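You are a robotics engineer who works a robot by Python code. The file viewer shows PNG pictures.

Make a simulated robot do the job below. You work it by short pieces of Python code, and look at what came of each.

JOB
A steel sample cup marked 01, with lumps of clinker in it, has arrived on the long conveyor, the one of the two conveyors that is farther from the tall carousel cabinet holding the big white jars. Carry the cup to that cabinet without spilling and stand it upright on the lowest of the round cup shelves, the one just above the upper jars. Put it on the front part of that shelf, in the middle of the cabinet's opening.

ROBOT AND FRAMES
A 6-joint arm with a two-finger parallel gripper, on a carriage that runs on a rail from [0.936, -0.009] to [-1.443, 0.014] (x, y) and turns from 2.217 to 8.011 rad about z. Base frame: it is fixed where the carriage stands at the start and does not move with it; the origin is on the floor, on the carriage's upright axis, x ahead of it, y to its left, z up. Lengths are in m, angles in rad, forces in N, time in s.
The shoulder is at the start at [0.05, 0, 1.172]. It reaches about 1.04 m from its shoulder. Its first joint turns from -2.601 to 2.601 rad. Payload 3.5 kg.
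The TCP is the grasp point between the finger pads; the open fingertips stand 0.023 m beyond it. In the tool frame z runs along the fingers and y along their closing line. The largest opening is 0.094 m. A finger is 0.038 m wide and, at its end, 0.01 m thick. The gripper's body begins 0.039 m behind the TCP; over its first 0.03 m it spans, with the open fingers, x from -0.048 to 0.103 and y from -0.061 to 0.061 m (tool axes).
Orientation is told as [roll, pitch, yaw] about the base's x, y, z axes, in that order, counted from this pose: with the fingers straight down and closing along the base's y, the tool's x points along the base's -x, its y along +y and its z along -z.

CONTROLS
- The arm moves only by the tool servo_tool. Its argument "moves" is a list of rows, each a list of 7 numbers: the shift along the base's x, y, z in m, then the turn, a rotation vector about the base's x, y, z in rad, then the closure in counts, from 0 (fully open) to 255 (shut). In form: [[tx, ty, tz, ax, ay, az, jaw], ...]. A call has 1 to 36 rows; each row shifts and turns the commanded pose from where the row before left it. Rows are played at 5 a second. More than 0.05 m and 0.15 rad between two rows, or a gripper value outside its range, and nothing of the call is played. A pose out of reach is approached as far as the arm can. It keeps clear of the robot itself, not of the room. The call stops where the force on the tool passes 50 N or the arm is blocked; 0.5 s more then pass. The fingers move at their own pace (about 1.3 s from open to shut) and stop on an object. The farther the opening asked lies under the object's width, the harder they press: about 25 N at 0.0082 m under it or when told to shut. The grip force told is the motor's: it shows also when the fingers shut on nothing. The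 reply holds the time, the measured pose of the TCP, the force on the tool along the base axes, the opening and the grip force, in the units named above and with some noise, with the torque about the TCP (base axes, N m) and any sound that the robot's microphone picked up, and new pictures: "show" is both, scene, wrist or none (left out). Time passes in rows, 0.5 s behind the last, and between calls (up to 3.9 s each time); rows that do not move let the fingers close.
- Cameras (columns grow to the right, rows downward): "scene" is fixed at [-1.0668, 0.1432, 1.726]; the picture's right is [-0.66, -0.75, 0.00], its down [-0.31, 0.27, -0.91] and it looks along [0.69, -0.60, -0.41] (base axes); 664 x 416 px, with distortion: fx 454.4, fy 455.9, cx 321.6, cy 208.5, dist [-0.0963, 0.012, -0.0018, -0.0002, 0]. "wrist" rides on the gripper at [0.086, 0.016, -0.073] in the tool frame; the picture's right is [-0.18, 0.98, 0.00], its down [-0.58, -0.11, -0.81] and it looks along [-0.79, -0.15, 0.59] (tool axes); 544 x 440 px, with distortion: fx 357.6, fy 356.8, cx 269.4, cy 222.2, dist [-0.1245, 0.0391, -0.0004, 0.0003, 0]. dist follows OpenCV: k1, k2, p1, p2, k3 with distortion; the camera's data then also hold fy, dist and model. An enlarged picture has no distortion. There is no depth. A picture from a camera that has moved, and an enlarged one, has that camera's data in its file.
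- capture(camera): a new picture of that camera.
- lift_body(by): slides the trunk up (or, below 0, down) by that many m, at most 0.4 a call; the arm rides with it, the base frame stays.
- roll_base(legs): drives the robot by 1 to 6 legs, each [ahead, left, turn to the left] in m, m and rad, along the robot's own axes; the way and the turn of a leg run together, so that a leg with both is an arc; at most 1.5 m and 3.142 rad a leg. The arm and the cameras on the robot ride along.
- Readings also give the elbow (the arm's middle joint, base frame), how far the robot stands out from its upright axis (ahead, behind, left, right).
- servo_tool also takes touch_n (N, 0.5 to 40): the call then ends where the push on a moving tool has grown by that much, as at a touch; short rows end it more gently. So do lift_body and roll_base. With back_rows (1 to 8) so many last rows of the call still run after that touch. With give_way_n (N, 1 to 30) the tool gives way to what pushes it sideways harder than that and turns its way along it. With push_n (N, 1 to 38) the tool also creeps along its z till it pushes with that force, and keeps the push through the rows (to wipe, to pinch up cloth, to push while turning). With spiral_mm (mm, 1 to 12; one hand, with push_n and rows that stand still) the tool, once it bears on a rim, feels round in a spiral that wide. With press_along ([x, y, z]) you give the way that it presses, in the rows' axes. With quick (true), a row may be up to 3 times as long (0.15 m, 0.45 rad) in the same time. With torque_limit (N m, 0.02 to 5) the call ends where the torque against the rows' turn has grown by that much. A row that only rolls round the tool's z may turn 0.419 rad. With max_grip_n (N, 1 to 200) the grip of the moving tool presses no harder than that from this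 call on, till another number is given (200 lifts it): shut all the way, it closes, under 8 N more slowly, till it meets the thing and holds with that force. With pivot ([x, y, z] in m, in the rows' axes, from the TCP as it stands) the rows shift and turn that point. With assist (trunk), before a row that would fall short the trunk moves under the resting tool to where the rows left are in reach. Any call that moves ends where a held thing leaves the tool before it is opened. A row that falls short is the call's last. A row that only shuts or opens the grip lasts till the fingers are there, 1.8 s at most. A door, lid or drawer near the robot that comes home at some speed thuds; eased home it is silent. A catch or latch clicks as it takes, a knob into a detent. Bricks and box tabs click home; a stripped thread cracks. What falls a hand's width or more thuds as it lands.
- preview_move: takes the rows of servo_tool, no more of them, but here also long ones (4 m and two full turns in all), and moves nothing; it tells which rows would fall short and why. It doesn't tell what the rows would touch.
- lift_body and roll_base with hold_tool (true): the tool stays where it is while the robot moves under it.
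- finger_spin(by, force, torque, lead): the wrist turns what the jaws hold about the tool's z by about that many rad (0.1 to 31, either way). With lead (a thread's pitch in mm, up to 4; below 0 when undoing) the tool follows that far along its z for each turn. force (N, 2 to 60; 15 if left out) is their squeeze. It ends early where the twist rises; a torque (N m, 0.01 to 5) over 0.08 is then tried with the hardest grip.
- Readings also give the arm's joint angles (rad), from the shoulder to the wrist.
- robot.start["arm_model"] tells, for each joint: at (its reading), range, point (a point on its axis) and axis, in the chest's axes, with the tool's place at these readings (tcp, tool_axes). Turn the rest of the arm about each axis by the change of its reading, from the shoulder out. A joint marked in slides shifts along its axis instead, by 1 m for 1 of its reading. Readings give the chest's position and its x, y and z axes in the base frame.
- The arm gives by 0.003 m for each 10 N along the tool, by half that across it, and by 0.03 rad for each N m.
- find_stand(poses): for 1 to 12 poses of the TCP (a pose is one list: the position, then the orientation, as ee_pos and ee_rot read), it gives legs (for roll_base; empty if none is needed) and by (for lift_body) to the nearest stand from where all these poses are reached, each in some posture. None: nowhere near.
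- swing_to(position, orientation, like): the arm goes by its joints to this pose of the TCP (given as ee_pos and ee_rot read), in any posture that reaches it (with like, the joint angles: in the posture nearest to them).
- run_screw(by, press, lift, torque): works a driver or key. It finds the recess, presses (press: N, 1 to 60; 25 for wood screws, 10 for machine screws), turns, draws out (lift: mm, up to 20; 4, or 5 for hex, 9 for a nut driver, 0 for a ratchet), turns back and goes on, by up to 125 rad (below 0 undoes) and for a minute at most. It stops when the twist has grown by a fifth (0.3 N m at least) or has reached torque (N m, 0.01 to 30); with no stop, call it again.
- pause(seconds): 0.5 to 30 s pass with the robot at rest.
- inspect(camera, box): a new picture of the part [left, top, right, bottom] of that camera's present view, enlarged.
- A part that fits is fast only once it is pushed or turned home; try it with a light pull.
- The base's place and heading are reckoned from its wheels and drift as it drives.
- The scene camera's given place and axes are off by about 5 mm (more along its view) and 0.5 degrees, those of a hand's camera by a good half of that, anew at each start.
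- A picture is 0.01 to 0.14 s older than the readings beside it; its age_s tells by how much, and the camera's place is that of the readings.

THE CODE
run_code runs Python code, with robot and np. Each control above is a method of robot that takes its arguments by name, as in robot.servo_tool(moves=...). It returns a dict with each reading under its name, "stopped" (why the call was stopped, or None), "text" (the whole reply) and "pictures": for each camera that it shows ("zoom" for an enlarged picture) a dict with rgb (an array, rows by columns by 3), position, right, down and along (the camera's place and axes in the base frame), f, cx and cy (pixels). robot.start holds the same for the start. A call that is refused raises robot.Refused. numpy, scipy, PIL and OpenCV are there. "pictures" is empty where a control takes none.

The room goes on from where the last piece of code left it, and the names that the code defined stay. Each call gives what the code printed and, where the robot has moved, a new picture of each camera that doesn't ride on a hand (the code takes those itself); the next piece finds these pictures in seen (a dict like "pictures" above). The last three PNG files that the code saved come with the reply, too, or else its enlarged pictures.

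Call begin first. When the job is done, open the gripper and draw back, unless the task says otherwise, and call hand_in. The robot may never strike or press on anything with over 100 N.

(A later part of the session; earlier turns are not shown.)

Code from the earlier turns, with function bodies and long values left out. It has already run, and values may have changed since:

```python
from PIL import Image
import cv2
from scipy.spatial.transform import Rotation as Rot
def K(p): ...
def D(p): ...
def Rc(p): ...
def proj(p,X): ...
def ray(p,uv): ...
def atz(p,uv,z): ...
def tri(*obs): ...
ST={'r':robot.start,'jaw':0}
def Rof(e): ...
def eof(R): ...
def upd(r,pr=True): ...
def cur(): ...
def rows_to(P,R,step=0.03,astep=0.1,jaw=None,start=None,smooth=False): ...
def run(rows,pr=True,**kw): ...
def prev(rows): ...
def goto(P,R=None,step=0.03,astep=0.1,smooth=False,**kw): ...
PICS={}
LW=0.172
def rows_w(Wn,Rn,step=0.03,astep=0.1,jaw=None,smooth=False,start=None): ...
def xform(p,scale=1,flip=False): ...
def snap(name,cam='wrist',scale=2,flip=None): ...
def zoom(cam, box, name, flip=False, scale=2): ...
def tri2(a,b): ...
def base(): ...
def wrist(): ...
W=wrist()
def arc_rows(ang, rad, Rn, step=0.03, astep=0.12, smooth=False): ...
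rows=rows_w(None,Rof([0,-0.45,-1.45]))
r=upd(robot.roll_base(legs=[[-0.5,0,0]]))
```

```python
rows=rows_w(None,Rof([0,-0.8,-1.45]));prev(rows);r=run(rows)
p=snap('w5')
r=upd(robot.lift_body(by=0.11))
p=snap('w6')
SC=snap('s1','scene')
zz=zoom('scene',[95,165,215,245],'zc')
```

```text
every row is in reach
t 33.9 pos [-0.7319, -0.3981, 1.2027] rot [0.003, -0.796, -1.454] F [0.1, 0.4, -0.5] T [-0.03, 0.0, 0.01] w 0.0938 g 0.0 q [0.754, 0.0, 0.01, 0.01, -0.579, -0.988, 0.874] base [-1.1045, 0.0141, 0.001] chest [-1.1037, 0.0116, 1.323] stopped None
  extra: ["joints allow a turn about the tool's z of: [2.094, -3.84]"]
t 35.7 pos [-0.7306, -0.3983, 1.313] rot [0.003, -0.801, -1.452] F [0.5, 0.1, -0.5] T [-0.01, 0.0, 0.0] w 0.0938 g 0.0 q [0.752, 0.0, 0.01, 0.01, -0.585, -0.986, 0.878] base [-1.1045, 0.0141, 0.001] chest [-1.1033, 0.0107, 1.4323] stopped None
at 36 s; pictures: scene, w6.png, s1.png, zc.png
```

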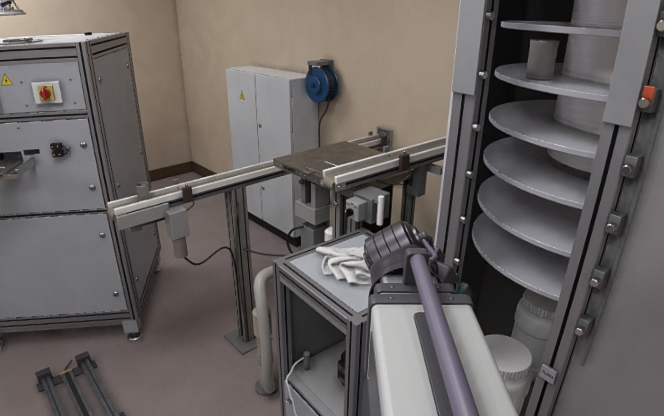

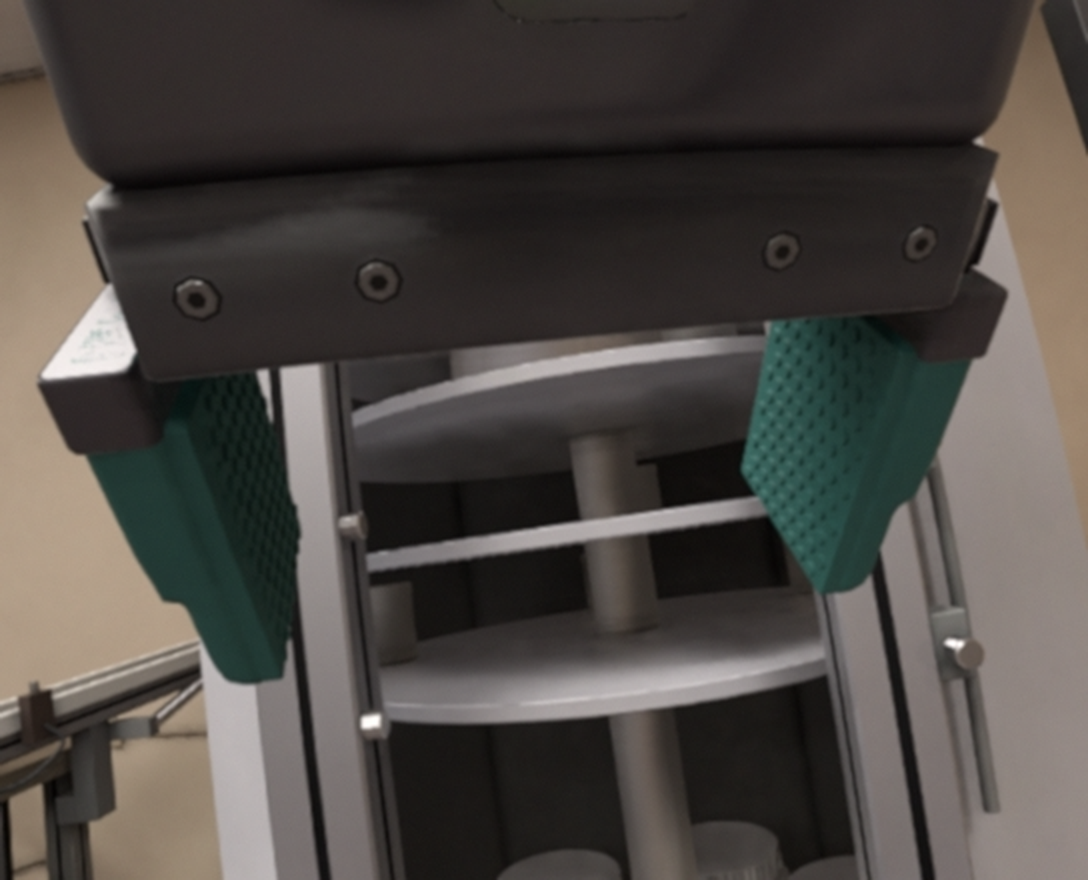

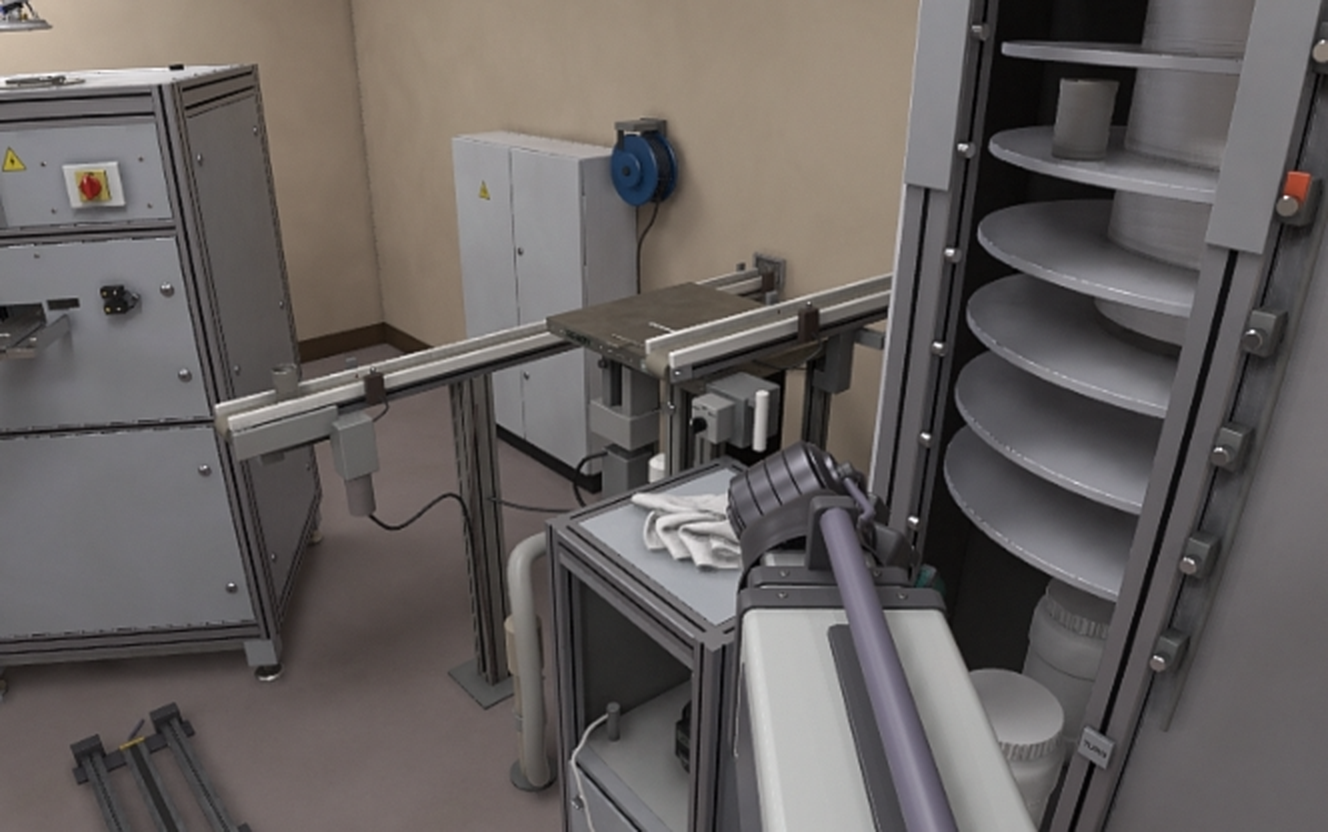

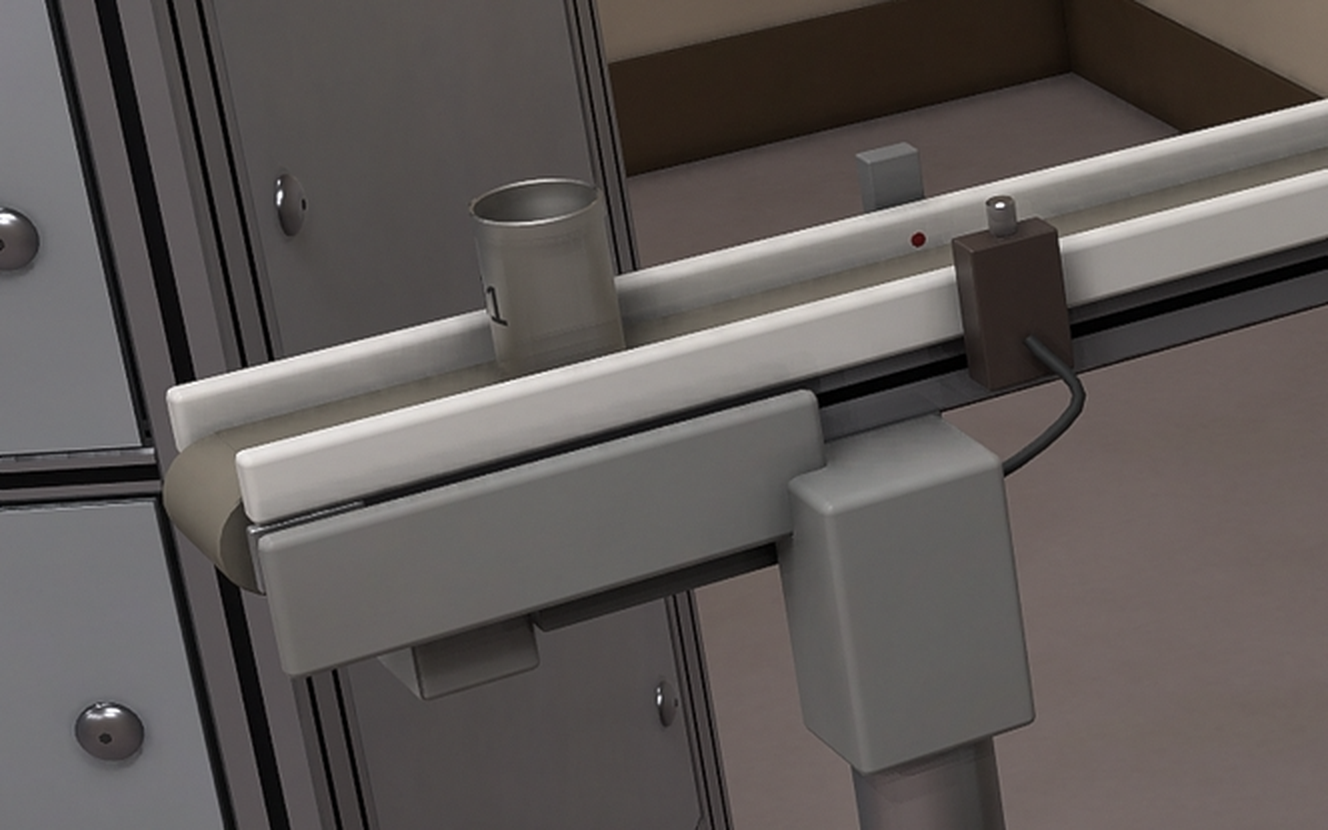

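View /workdir/runs/start0/w5.png

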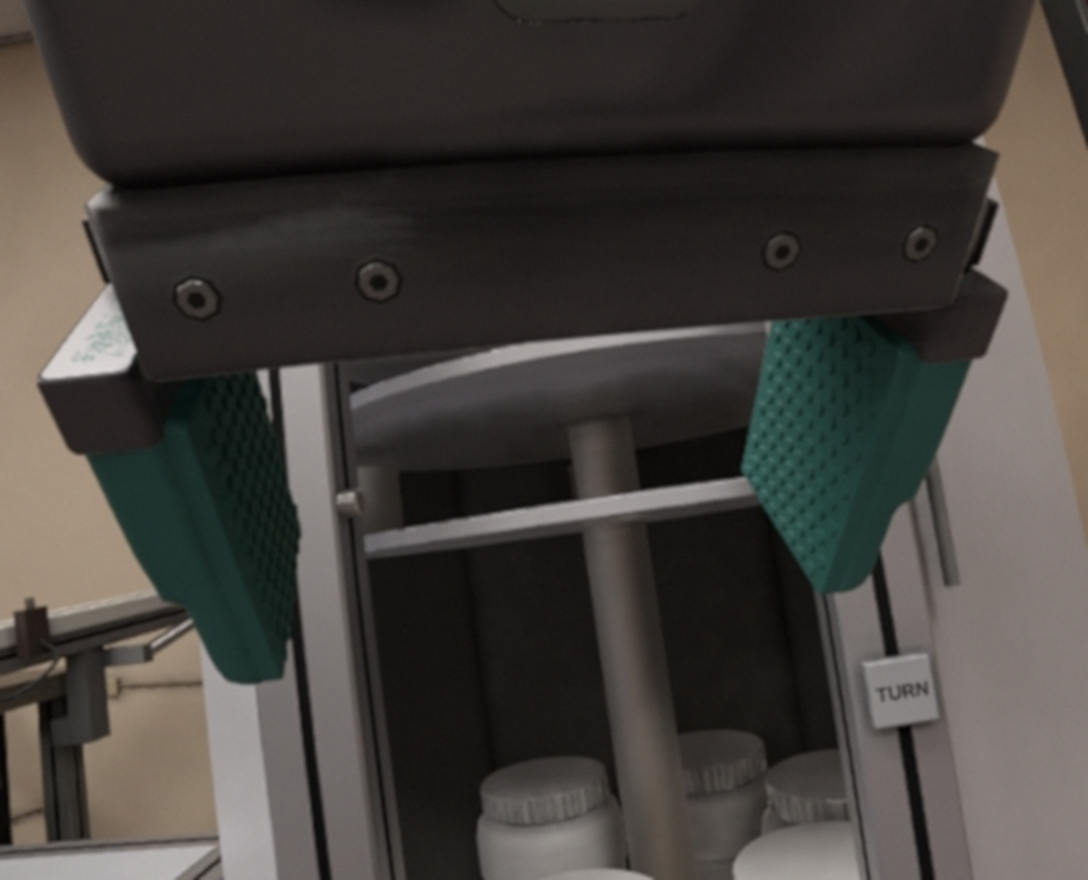

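```python
a=zoom('wrist',[140,180,470,440],'w6z',flip=True)
b=zoom('scene',[440,120,620,330],'scz')
print(PICS['w5']['position'],PICS['w6']['position'])
```

```text
[-0.7278 -0.2846  1.1912] [-0.7285 -0.2843  1.3002]
at 36 s; pictures: w6z.png, scz.png
```

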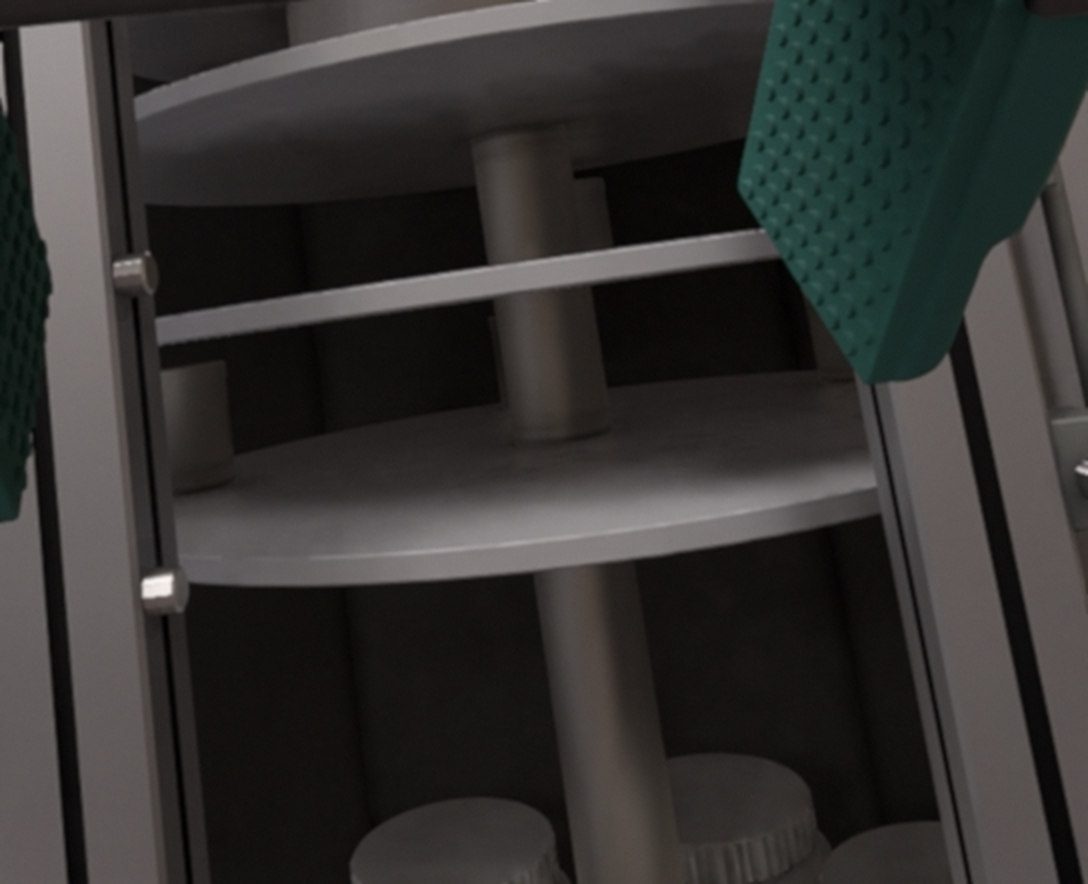

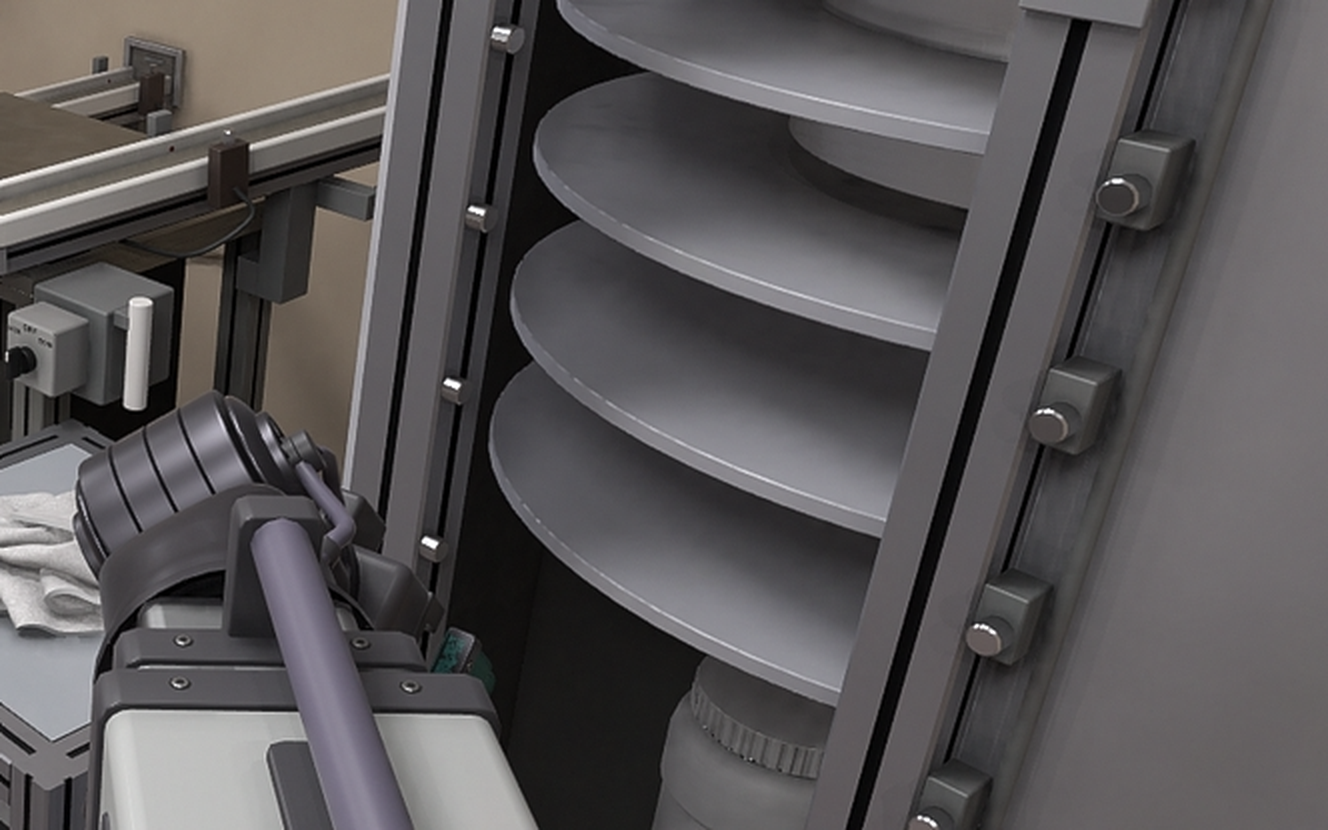

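```python
from scipy.optimize import least_squares
obs=[('w6z',0,0,[(200,556),(300,558),(400,553),(500,545),(600,534),(700,519),(800,501),(870,486),(260,446),(350,427),(450,411),(650,382),(750,373)],'f'*8+'b'*5),
('w6z',0,1,[(200,583),(300,586),(400,582),(500,574),(600,563),(700,548),(800,529),(875,514)],'f'*8),
('w6z',1,0,[(170,317),(300,294),(500,265),(700,236)],'ffff'),
('w6z',1,1,[(170,341),(300,320),(500,297),(700,266)],'ffff'),
('w6z',2,0,[(140,95),(300,45),(450,14)],'fff'),
('w6z',2,1,[(140,119),(300,72),(450,41),(600,21),(750,7),(170,205),(300,203),(450,190),(600,166),(730,143)],'fffffbbbbb'),
('w5',0,0,[(370,537),(500,514),(600,497),(740,478)],'ffff'),
('w5',0,1,[(370,557),(500,538),(600,522),(745,500)],'ffff'),
('w5',1,1,[(360,407),(450,379),(550,358),(650,344),(760,334),(420,471),(500,467),(560,462),(650,447),(740,426)],'fffffbbbbb')]
obsS=[('scz',0,0,[(492,430),(500,395),(530,364),(505,478),(540,524),(620,584),(720,640),(835,692)],'a'*8),
('scz',1,0,[(512,290),(530,250),(578,220),(545,351),(620,407),(720,460),(880,521)],'a'*7),
('scz',2,0,[(536,140),(570,100),(645,73),(570,189),(650,239),(780,288),(935,333)],'a'*7)]
th=np.linspace(0,2*np.pi,1441)
def circ(c,R,z,t=th): return np.c_[c[0]+R*np.cos(t),c[1]+R*np.sin(t),np.full(len(t),z)]
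def sdist(uv,pt):
    a=uv[:-1];b=uv[1:];e=b-a;L=np.linalg.norm(e,axis=1)+1e-9
    tt=np.clip(((pt-a)*e).sum(1)/L**2,0,1);d=pt-(a+tt[:,None]*e);i=np.argmin((d**2).sum(1))
    return np.sign(e[i,0]*d[i,1]-e[i,1]*d[i,0])*np.linalg.norm(d[i])
def res(x,ob):
    out=[]
    for n,k,bot,pts,fb in ob:
        z=x[3]+k*x[4]-bot*x[5]
        for pt,s_ in zip(pts,fb):
            t={'f':np.linspace(0.45,np.pi-0.45,200),'b':np.linspace(np.pi-0.4,2*np.pi+0.4,300),'a':np.linspace(-1.5,3,300)}[s_]
            out.append(sdist(proj(PICS[n],circ(x[:2],x[2],z,t)),np.array(pt,float)))
    return np.array(out)
x0=[-0.76,-0.85,0.22,1.2,0.1,0.01]
for ob in (obs,obs+obsS):
    f=least_squares(res,x0,args=(ob,),x_scale=0.01);print(f.x,np.std(f.fun),'front y',f.x[1]+f.x[2])
FS=f.x
for n in ('w6z','w5','scz'):
    im=PICS[n]['rgb'].copy()
    for k in range(3):
        for bot in (0,1):
            uv=proj(PICS[n],circ(FS[:2],FS[2],FS[3]+k*FS[4]-bot*FS[5]))
            for u in uv[::6]: cv2.circle(im,tuple(int(round(a)) for a in u),1,(255,0,0) if bot==0 else (0,255,0),-1)
    Image.fromarray(im).save('o_'+n+'.png')
```

```text
[-0.7981 -0.9813  0.2806  1.2126  0.1002  0.0108] 1.6494939831733368 front y -0.7006116129471878
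[-0.7907 -0.9639  0.277   1.2145  0.0971  0.0101] 3.6099713406176903 front y -0.6869652382303275
at 36 s; pictures: o_w6z.png, o_w5.png, o_scz.png
```

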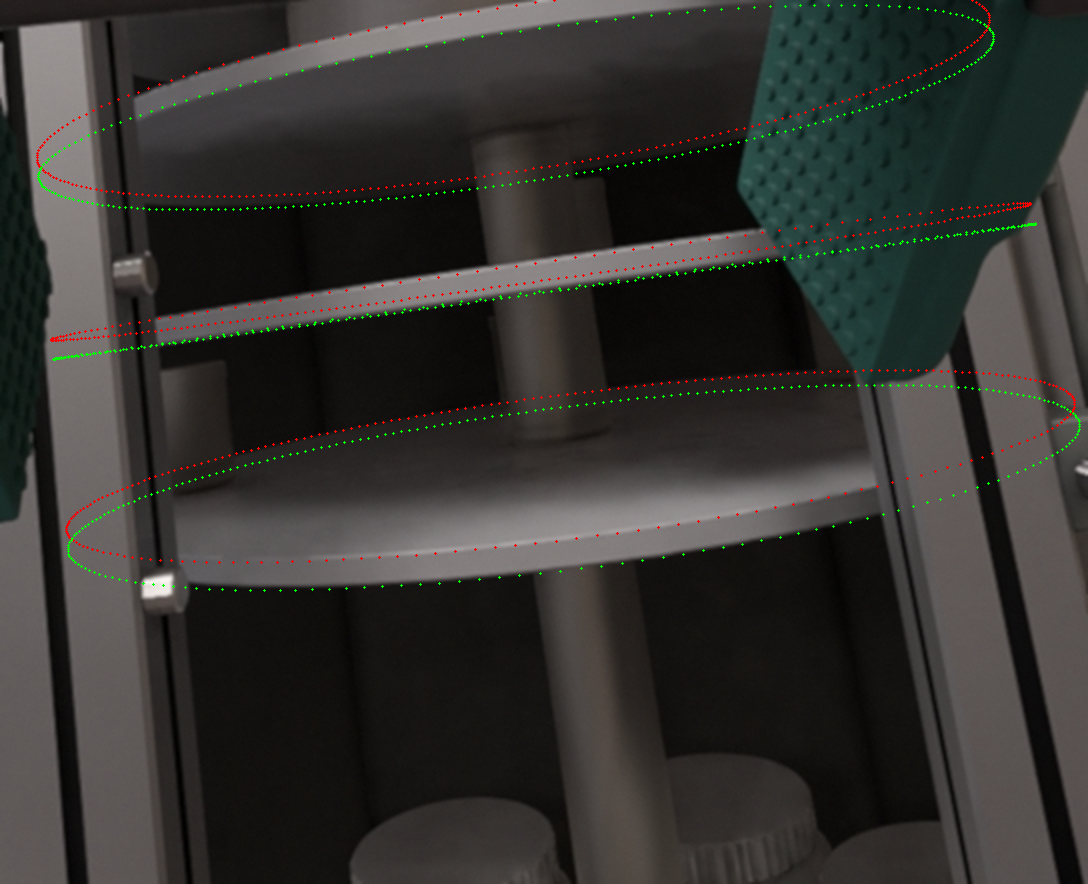

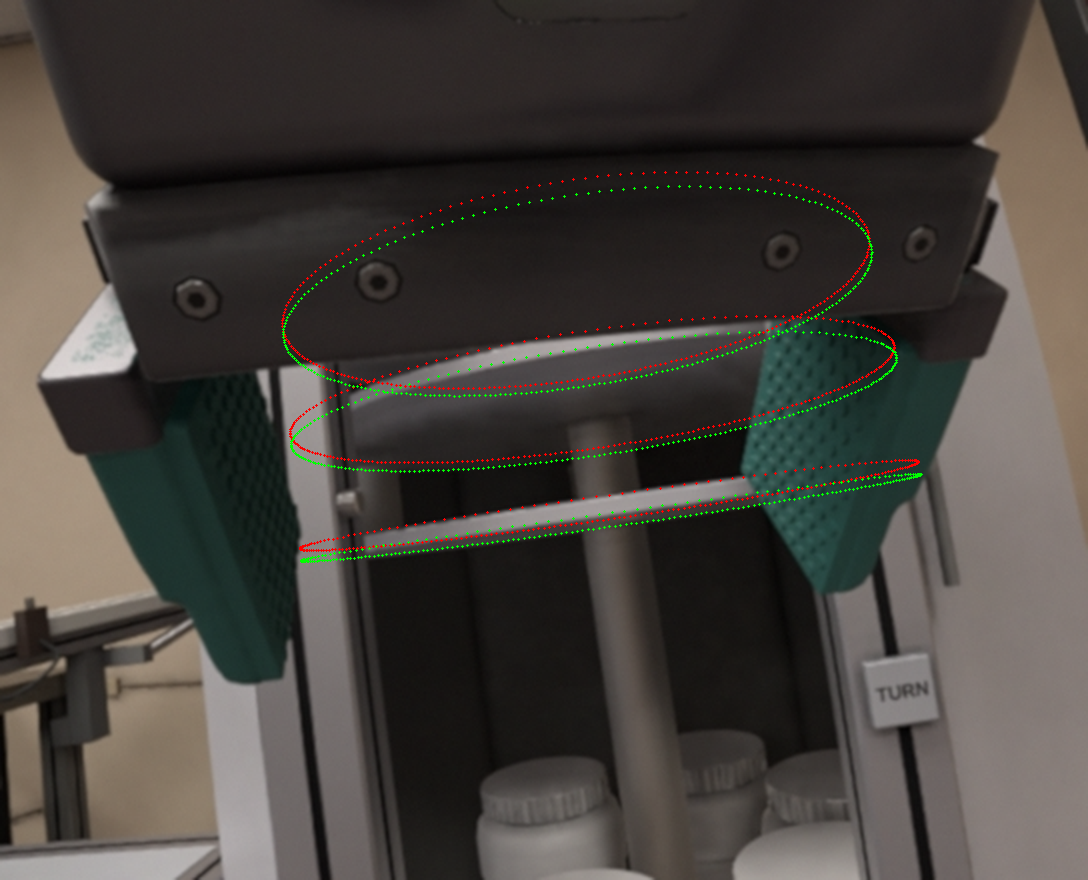

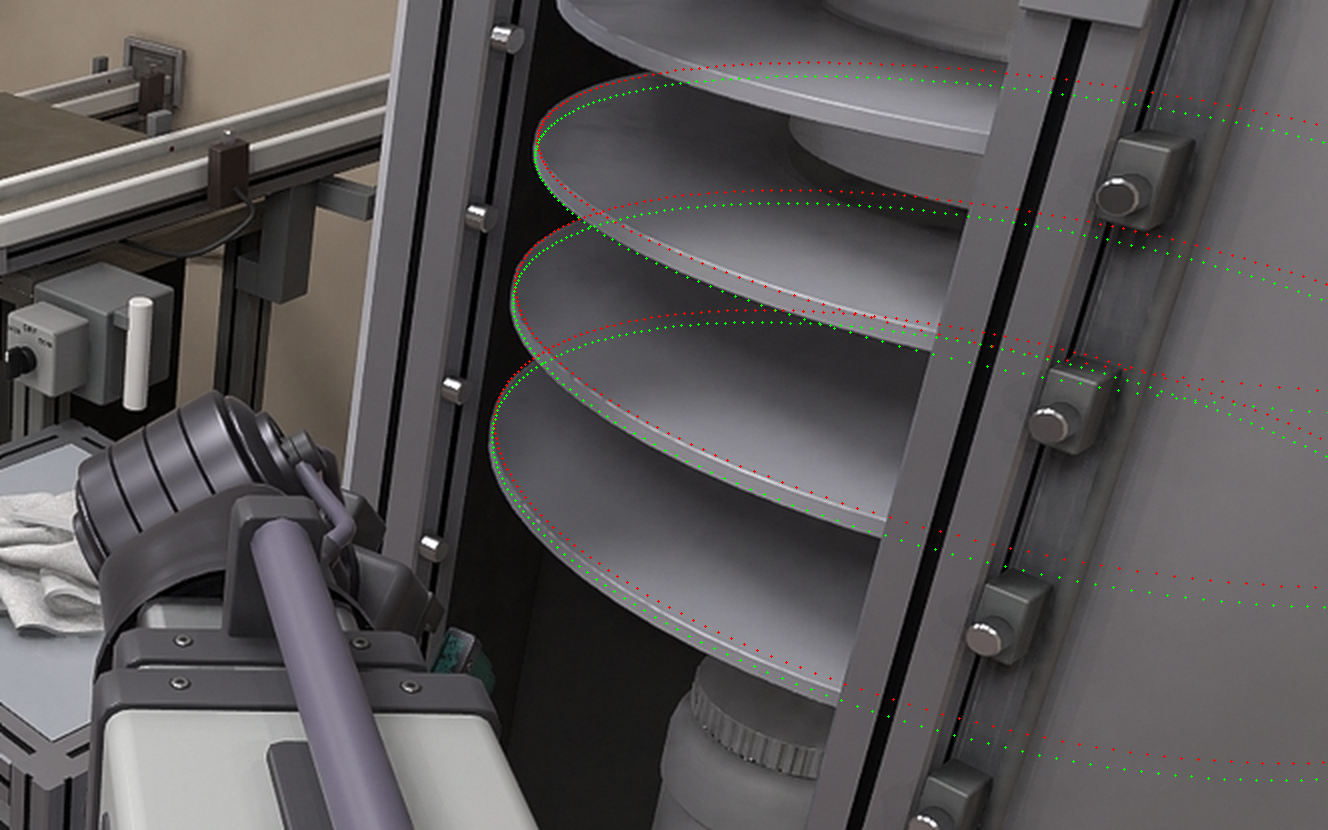

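```python
W=wrist();print(W)
rows=rows_w([W[0]+0.10,W[1]-0.06,W[2]],Rof([0,-0.62,-1.72]));prev(rows);r=run(rows)
upd(robot.pause(seconds=0.5))
p=snap('w7')
a=zoom('wrist',[110,170,440,440],'w7z',flip=True)
```

```text
[-0.7457 -0.2757  1.4327]
every row is in reach
t 37.6 pos [-0.6606, -0.4344, 1.2929] rot [-0.002, -0.619, -1.715] F [0.9, 0.3, -0.4] T [-0.01, -0.01, 0.0] w 0.0938 g 0.0 q [0.705, 0.0, 0.068, 0.068, -0.541, -1.257, 1.098] base [-1.1032, 0.0096, 0.001] chest [-1.1034, 0.0107, 1.4326] stopped None
  extra: ["joints allow a turn about the tool's z of: [1.92, -4.014]"]
t 38.1 pos [-0.6606, -0.4344, 1.2929] rot [-0.001, -0.619, -1.726] F [0.5, 0.0, -0.7] T [0.02, -0.06, 0.02] w 0.0938 g 0.1 q [0.705, 0.0, 0.068, 0.068, -0.545, -1.262, 1.107] base [-1.1031, 0.0096, 0.001] chest [-1.1033, 0.0106, 1.4326] stopped None
  extra: ['mean force: [-0.18, 0.04, 0.24]']
at 38 s; pictures: scene, w7.png, w7z.png
```

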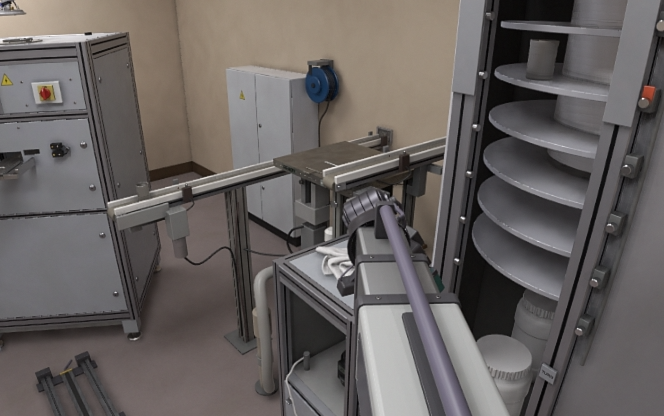

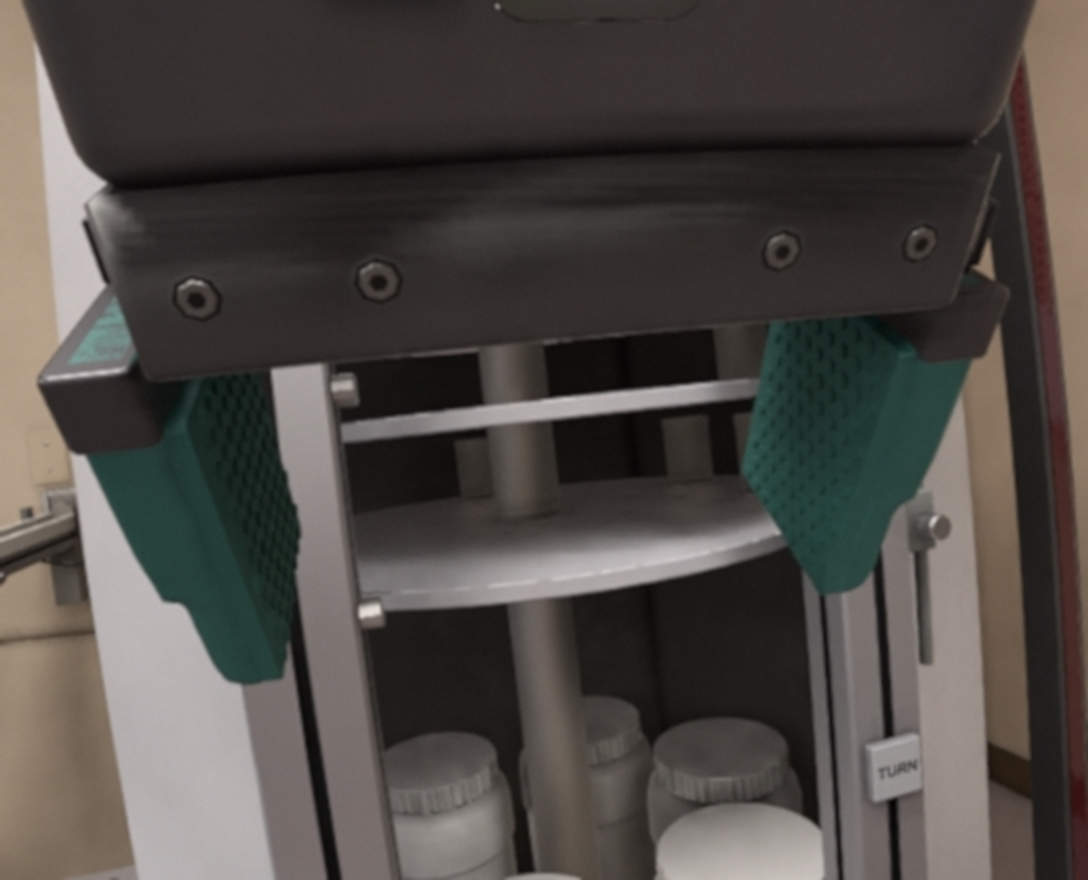

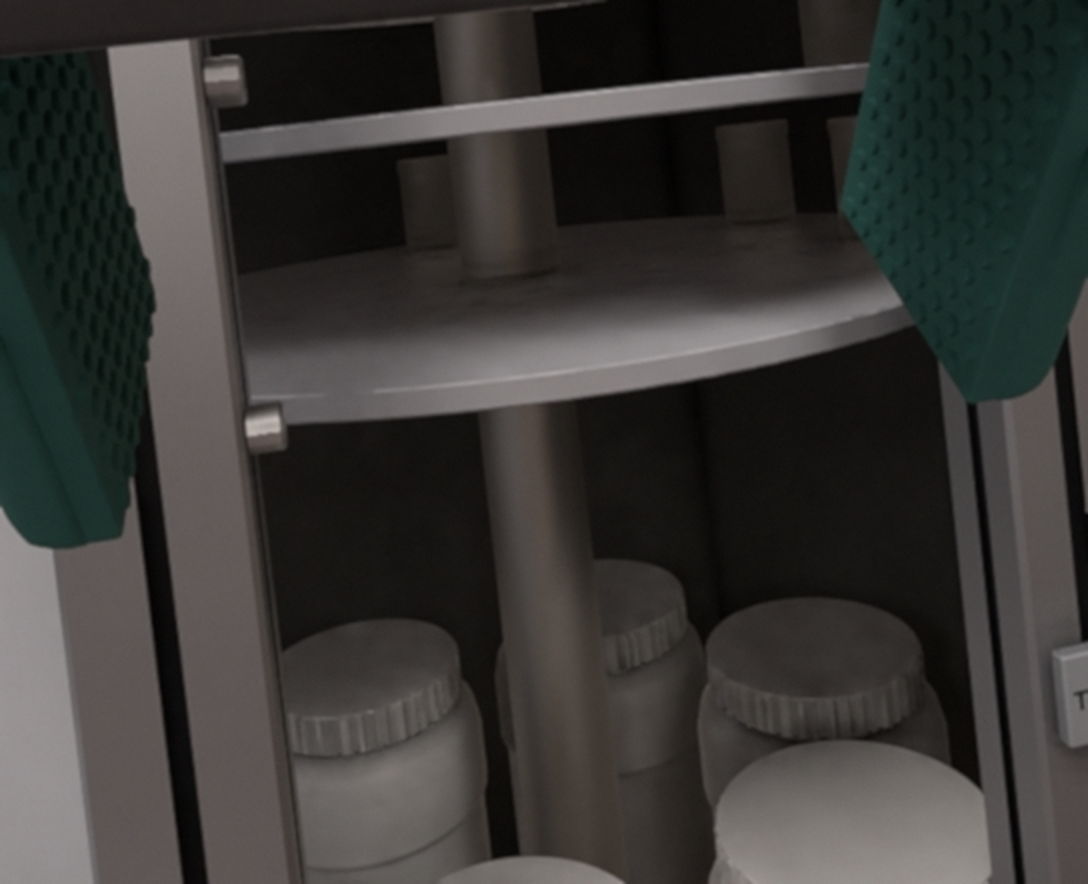

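```python
r=upd(robot.roll_base(legs=[[-0.2,0,0]]))
rows=rows_w(None,Rof([0,-0.62,-1.3]));prev(rows);r=run(rows)
upd(robot.pause(seconds=0.5))
p=snap('w8')
a=zoom('wrist',[110,170,440,440],'w8z',flip=True)
```

```text
t 40.0 pos [-0.8621, -0.4334, 1.2929] rot [0.002, -0.618, -1.725] F [0.1, 0.1, -0.2] T [0.02, 0.02, 0.03] w 0.0938 g 0.0 q [0.705, 0.0, 0.068, 0.068, -0.545, -1.262, 1.105] base [-1.3041, 0.0131, -0.0] chest [-1.3045, 0.0132, 1.4334] stopped None
every row is in reach
t 41.5 pos [-0.8213, -0.4318, 1.2919] rot [-0.003, -0.626, -1.305] F [0.0, 0.0, 0.0] T [0.0, -0.02, 0.01] w 0.0938 g 0.1 q [0.703, 0.0, 0.068, 0.068, -0.387, -1.068, 0.7] base [-1.3046, 0.0131, -0.0] chest [-1.3041, 0.0114, 1.4315] stopped None
  extra: ["joints allow a turn about the tool's z of: [2.269, -3.665]"]
t 42.0 pos [-0.8213, -0.4319, 1.292] rot [-0.001, -0.626, -1.306] F [0.5, 0.2, -0.8] T [-0.05, -0.01, 0.01] w 0.0938 g 0.1 q [0.703, 0.0, 0.068, 0.068, -0.387, -1.068, 0.702] base [-1.3046, 0.0131, -0.0] chest [-1.304, 0.0113, 1.4316] stopped None
  extra: ['mean force: [0.1, 0.02, -0.16]']
at 42 s; pictures: scene, w8.png, w8z.png
```

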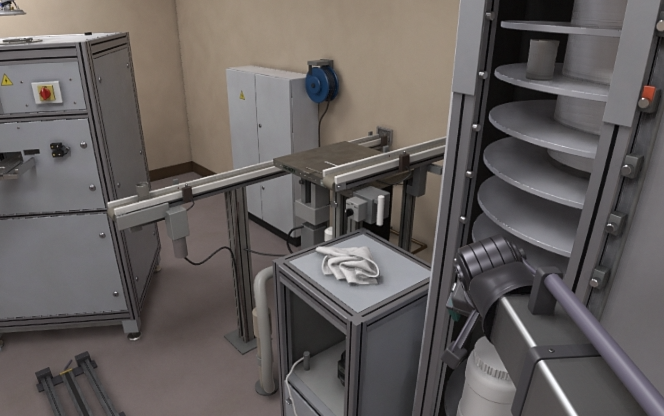

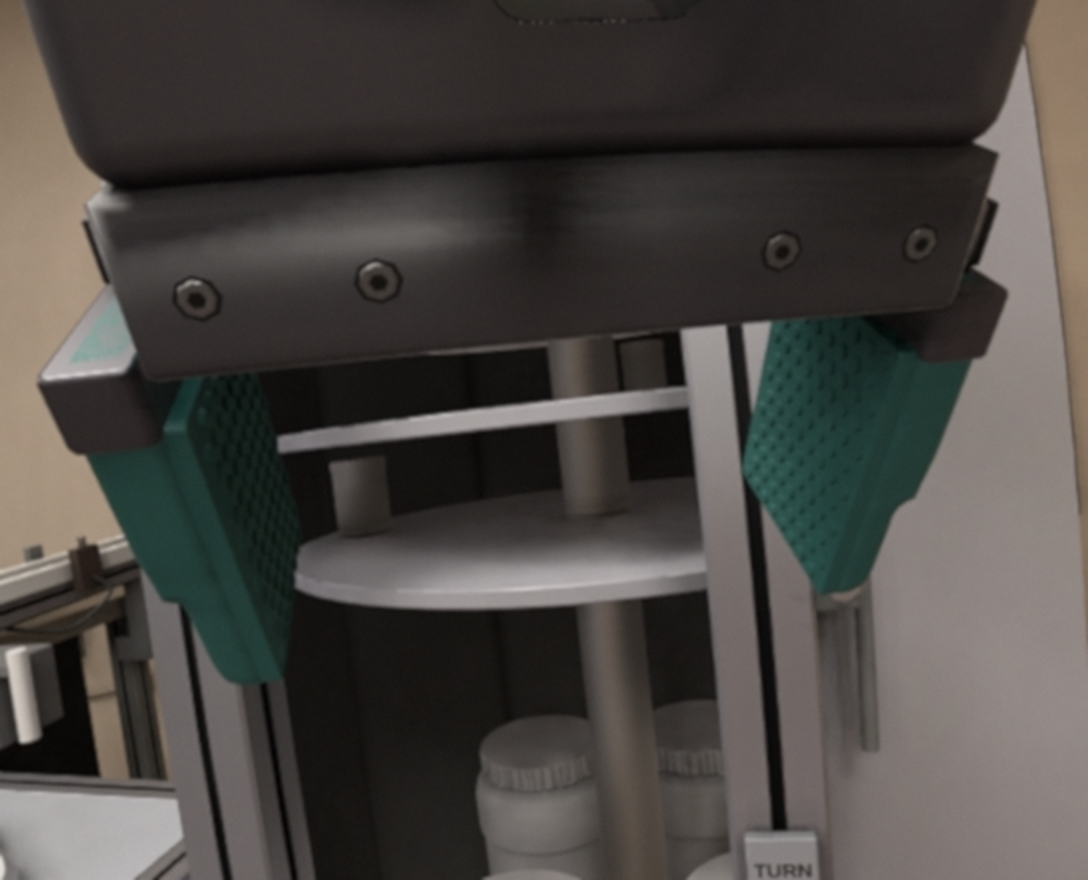

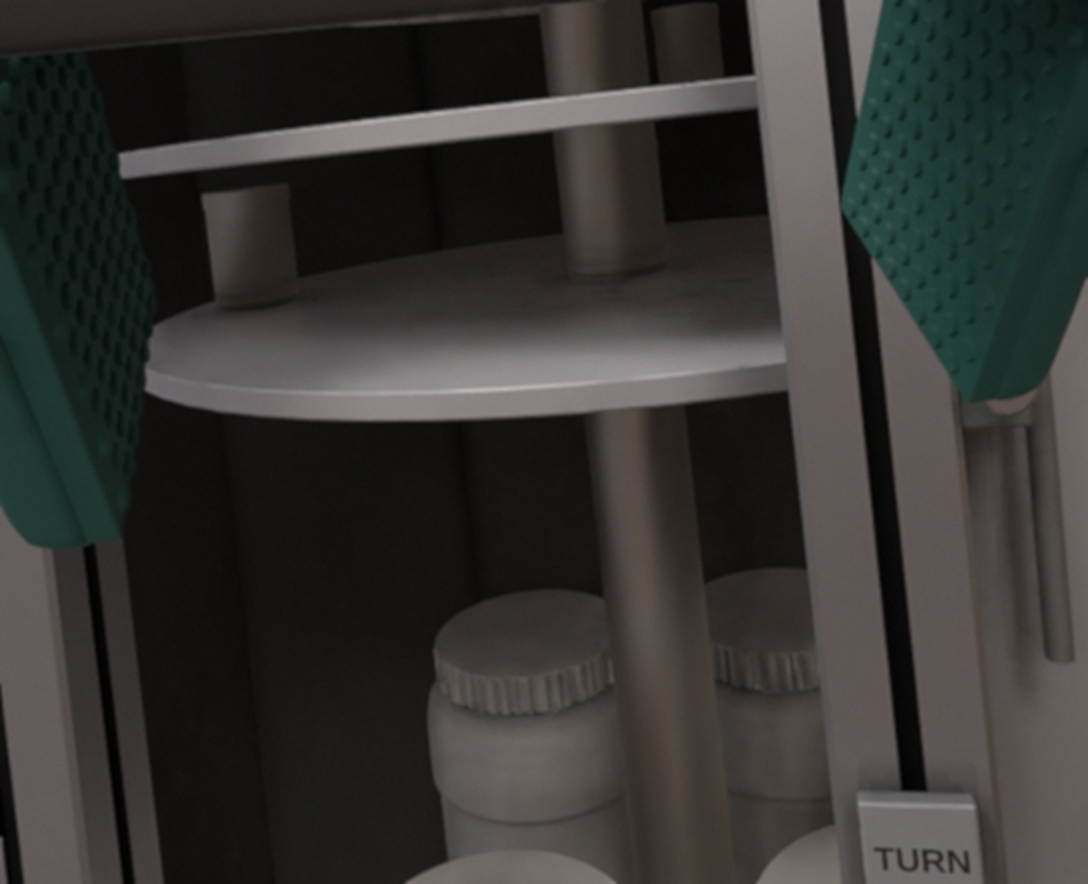

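```python
def vline(ob):
    A=np.zeros((2,2));b=np.zeros(2);L=[]
    for n,pts in ob:
        for uv in pts:
            o,d=ray(PICS[n],uv);d=d[:2]/np.linalg.norm(d[:2]);M=np.eye(2)-np.outer(d,d);A+=M;b+=M@o[:2];L.append((o[:2],d))
    X=np.linalg.solve(A,b);return X,np.array([d[0]*(X-o)[1]-d[1]*(X-o)[0] for o,d in L])
rs=vline([('w8z',[(835,50),(910,770)]),('w7',[(880,600),(888,720)]),('w6z',[(960,340),(1078,860)]),('w5',[(878,570),(925,860)])]);print('R slot',rs)
ls=vline([('w7z',[(140,480),(193,870)]),('w6z',[(42,500),(75,860)]),('w8',[(190,640),(222,870)]),('w5',[(296,660),(323,870)])]);print('L slot',ls)
print('R in',vline([('w8z',[(752,20),(832,820)]),('w7z',[(1002,410),(1050,860)]),('w6z',[(890,390),(990,860)])]))
print('L in',vline([('w7z',[(198,50),(298,870)]),('w6z',[(85,30),(160,860)]),('w8z',[(52,560),(82,870)])]))
print('col',vline([('w6z',[(586,575),(627,865)]),('w7z',[(528.5,415),(572.5,855)]),('w8z',[(637,415),(683.5,860)])]))
print('mid',(rs[0]+ls[0])/2,ls[0]-rs[0])
obs2=obs+[('w7z',0,0,[(280,396),(400,391),(500,382),(600,370),(700,354),(800,332),(890,307),(260,269),(350,254),(600,223),(700,214)],'f'*7+'b'*4),
('w7z',0,1,[(310,423),(400,418),(500,409),(600,397),(700,380),(800,358),(900,330)],'f'*7),
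('w7z',1,0,[(240,132),(400,114),(600,90),(850,65)],'ffff'),('w7z',1,1,[(240,160),(400,143),(600,122),(850,93)],'ffff'),
('w8z',0,0,[(160,373),(250,389),(350,393),(450,392),(550,386),(650,378),(780,363),(190,311),(350,266),(500,240),(720,219)],'f'*7+'b'*4),
('w8z',0,1,[(160,398),(250,415),(350,421),(450,421),(550,416),(650,407),(780,391)],'f'*7),
('w8z',1,0,[(130,153),(300,126),(500,102),(740,77)],'ffff'),('w8z',1,1,[(130,178),(300,156),(500,136),(740,109)],'ffff')]
f=least_squares(res,x0,args=(obs2,),x_scale=0.01);print(f.x,np.std(f.fun),'front y',f.x[1]+f.x[2]);FS=f.x
c0=atz(PICS['w8z'],(257,297),FS[3]);print('cup on shelf',c0,np.linalg.norm(c0[:2]-FS[:2]))
```

```text
R slot (array([-0.8798, -0.6075]), array([-0.0005, -0.    , -0.0004, -0.0001,  0.0001,  0.0025, -0.0008,
       -0.0007]))
L slot (array([-0.6027, -0.6385]), array([-0.0006,  0.0013, -0.0008,  0.0008,  0.0014, -0.0007, -0.0015,
        0.0001]))
R in (array([-0.8594, -0.6124]), array([ 0.0001, -0.0005, -0.0008,  0.0003, -0.0006,  0.0014]))
L in (array([-0.6298, -0.6348]), array([-0.0004,  0.0012, -0.0011, -0.0005,  0.0012, -0.0004]))
col (array([-0.7989, -0.9656]), array([ 0.0003, -0.001 ,  0.0013, -0.0009,  0.0003,  0.0001]))
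mid [-0.7412 -0.623 ] [ 0.2771 -0.031 ]
[-0.7966 -0.9692  0.2759  1.2124  0.099   0.0105] 3.156966254163445 front y -0.693241477925342
cup on shelf [-0.5618 -0.9961  1.2124] 0.236308517254228
at 42 s; pictures: none, as the robot has not moved
```

```python
def rv_(ax,a): return Rot.from_rotvec(np.array(ax,float)*a).as_matrix()
def fk(q):  # q=[q1,radius,q5,q6,q7] -> tcp,R in base frame
    C=np.array(ST['r']['chest axes']).T; c=np.array(ST['r']['chest position'])
    h=ST['r']['robot x, y, heading'][2]; C=rv_([0,0,1],h)
    R1=rv_([0,0,-1],q[0])
    Rt=np.array([[0,0,-1.],[0,1,0],[1,0,0]]).T  # columns x,y,z at zero
    R=C@R1@rv_([1,0,0],q[2])@rv_([0,-1,0],q[3])@rv_([1,0,0],q[4])@Rt
    W=c+C@(np.array([0.05,0,0])+R1@np.array([q[1],0,0]))
    return W+LW*R[:,2],R
def qcur():
    j=ST['r']['joint angles']; return np.array([j[0],0.40+j[2]+j[3],j[4],j[5],j[6]])
P,R=fk(qcur());p_,R_=cur();print(P-p_,Rot.from_matrix(R@R_.T).as_rotvec())
def qrows(qn,step=0.03,astep=0.12,smooth=False):
    q0=qcur();qn=np.array(qn,float)
    for n in range(1,400):
        s=np.arange(n+1)/n
        if smooth: s=0.5-0.5*np.cos(np.pi*s)
        ps=[fk(q0+(qn-q0)*a) for a in s]
        rows=[[*(b[0]-a[0]).tolist(),*Rot.from_matrix(b[1]@a[1].T).as_rotvec().tolist(),ST['jaw']] for a,b in zip(ps[:-1],ps[1:])]
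        A=np.array(rows)
        if np.linalg.norm(A[:,:3],axis=1).max()<=step and np.linalg.norm(A[:,3:6],axis=1).max()<=astep: return rows
rows=qrows([0.3,0.50,-0.3,-1.3,-0.8]);prev(rows);r=run(rows)
```

```text
[ 0.0027 -0.0003  0.    ] [ 0.002  -0.0003  0.0021]
every row is in reach
t 45.7 pos [-0.7481, -0.1972, 1.2737] rot [-0.398, 0.043, 0.533] F [-0.1, -0.3, -0.2] T [-0.01, 0.0, 0.0] w 0.0938 g 0.1 q [0.298, 0.0, 0.051, 0.051, -0.304, -1.306, -0.803] base [-1.3046, 0.0131, -0.0] chest [-1.3029, 0.0118, 1.4332] stopped None
  extra: ["joints allow a turn about the tool's z of: [3.665, -2.094]"]
at 46 s; pictures: scene
```

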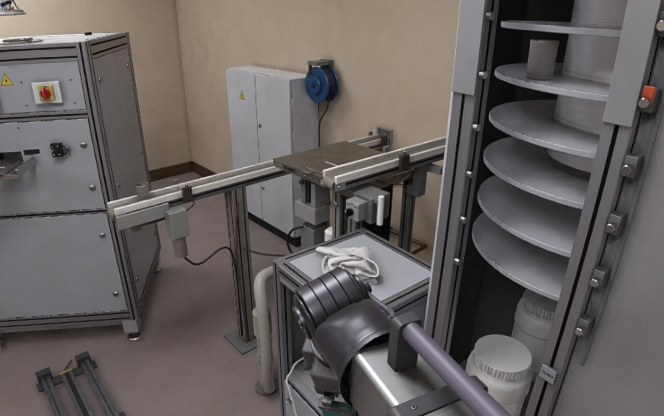

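```python
H=np.pi/2
rows=qrows([0.3,0.56,-H,-0.8,-H]);prev(rows);r=run(rows)
rows=qrows([0.3,0.56,-H,1.45,-H]);prev(rows)
for i in range(0,len(rows),3):
    r=run(rows[i:i+3])
    P,R=cur();print('   x axis',R[:,0])
```

```text
every row is in reach
t 49.6 pos [-0.6452, -0.308, 1.4316] rot [3.058, 1.567, -1.182] F [0.0, 0.3, -0.1] T [0.0, 0.02, -0.02] w 0.0938 g 0.0 q [0.3, 0.0, 0.079, 0.079, -1.574, -0.798, -1.567] base [-1.3046, 0.0131, -0.0] chest [-1.3037, 0.0117, 1.4305] stopped None
  extra: ["joints allow a turn about the tool's z of: [4.538, -1.396]"]
every row is in reach
t 50.8 pos [-0.5964, -0.271, 1.4324] rot [-0.712, 1.565, 1.688] F [0.9, -0.2, 0.2] T [-0.01, 0.0, 0.0] w 0.0938 g 0.1 q [0.304, 0.0, 0.079, 0.079, -1.562, -0.436, -1.576] base [-1.3046, 0.0131, -0.0] chest [-1.3035, 0.0117, 1.4323] stopped None
  extra: ["joints allow a turn about the tool's z of: [4.538, -1.396]"]
   x axis [ 0.0007 -0.0058  1.    ]
t 51.8 pos [-0.5622, -0.2207, 1.4326] rot [-0.68, 1.565, 2.071] F [0.0, -1.1, -0.3] T [0.01, 0.02, 0.0] w 0.0938 g 0.1 q [0.302, 0.0, 0.079, 0.079, -1.524, -0.087, -1.614] base [-1.3046, 0.0131, -0.0] chest [-1.3035, 0.0116, 1.4323] stopped None
  extra: ["joints allow a turn about the tool's z of: [4.712, -1.396]"]
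   x axis [ 0.0028 -0.0051  1.    ]
t 53.0 pos [-0.55, -0.1601, 1.431] rot [-0.394, 1.568, 2.711] F [0.3, -0.8, -0.4] T [-0.02, 0.01, 0.02] w 0.0938 g 0.2 q [0.3, 0.0, 0.079, 0.079, -1.583, 0.265, -1.557] base [-1.3046, 0.0131, -0.0] chest [-1.3034, 0.0125, 1.4315] stopped None
  extra: ["joints allow a turn about the tool's z of: [4.538, -1.396]"]
   x axis [ 0.0025 -0.0012  1.    ]
t 54.0 pos [-0.5577, -0.0996, 1.4311] rot [-0.838, 1.567, 2.621] F [0.8, -0.8, 0.1] T [-0.01, -0.02, -0.03] w 0.0938 g 0.0 q [0.3, 0.0, 0.079, 0.079, -1.573, 0.621, -1.567] base [-1.3046, 0.0131, -0.0] chest [-1.3034, 0.0125, 1.4315] stopped None
  extra: ["joints allow a turn about the tool's z of: [4.538, -1.396]"]
   x axis [ 0.0033 -0.0019  1.    ]
t 55.1 pos [-0.586, -0.0465, 1.4323] rot [-0.549, 1.568, -3.014] F [0.4, 0.1, 0.2] T [-0.01, 0.0, 0.0] w 0.0938 g 0.0 q [0.3, 0.0, 0.079, 0.08, -1.573, 0.977, -1.567] base [-1.3046, 0.0131, -0.0] chest [-1.3034, 0.0125, 1.4315] stopped None
  extra: ["joints allow a turn about the tool's z of: [4.538, -1.396]"]
   x axis [0.0028 0.0004 1.    ]
t 56.2 pos [-0.6321, -0.0081, 1.4333] rot [-0.536, 1.566, -2.648] F [-0.1, -0.1, -0.5] T [0.01, -0.03, -0.01] w 0.0938 g 0.1 q [0.304, 0.0, 0.08, 0.08, -1.573, 1.337, -1.569] base [-1.3046, 0.0131, -0.0] chest [-1.3034, 0.0124, 1.4315] stopped None
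  extra: ["joints allow a turn about the tool's z of: [4.538, -1.396]"]
   x axis [0.0042 0.0023 1.    ]
t 57.1 pos [-0.6505, 0.0022, 1.4307] rot [-0.546, 1.569, -2.538] F [0.1, 0.0, 0.4] T [-0.01, -0.02, 0.0] w 0.0938 g 0.1 q [0.302, 0.0, 0.08, 0.08, -1.573, 1.452, -1.569] base [-1.3046, 0.0131, -0.0] chest [-1.3034, 0.0124, 1.4315] stopped None
  extra: ["joints allow a turn about the tool's z of: [4.538, -1.396]"]
   x axis [0.0015 0.001  1.    ]
at 57 s; pictures: scene
```

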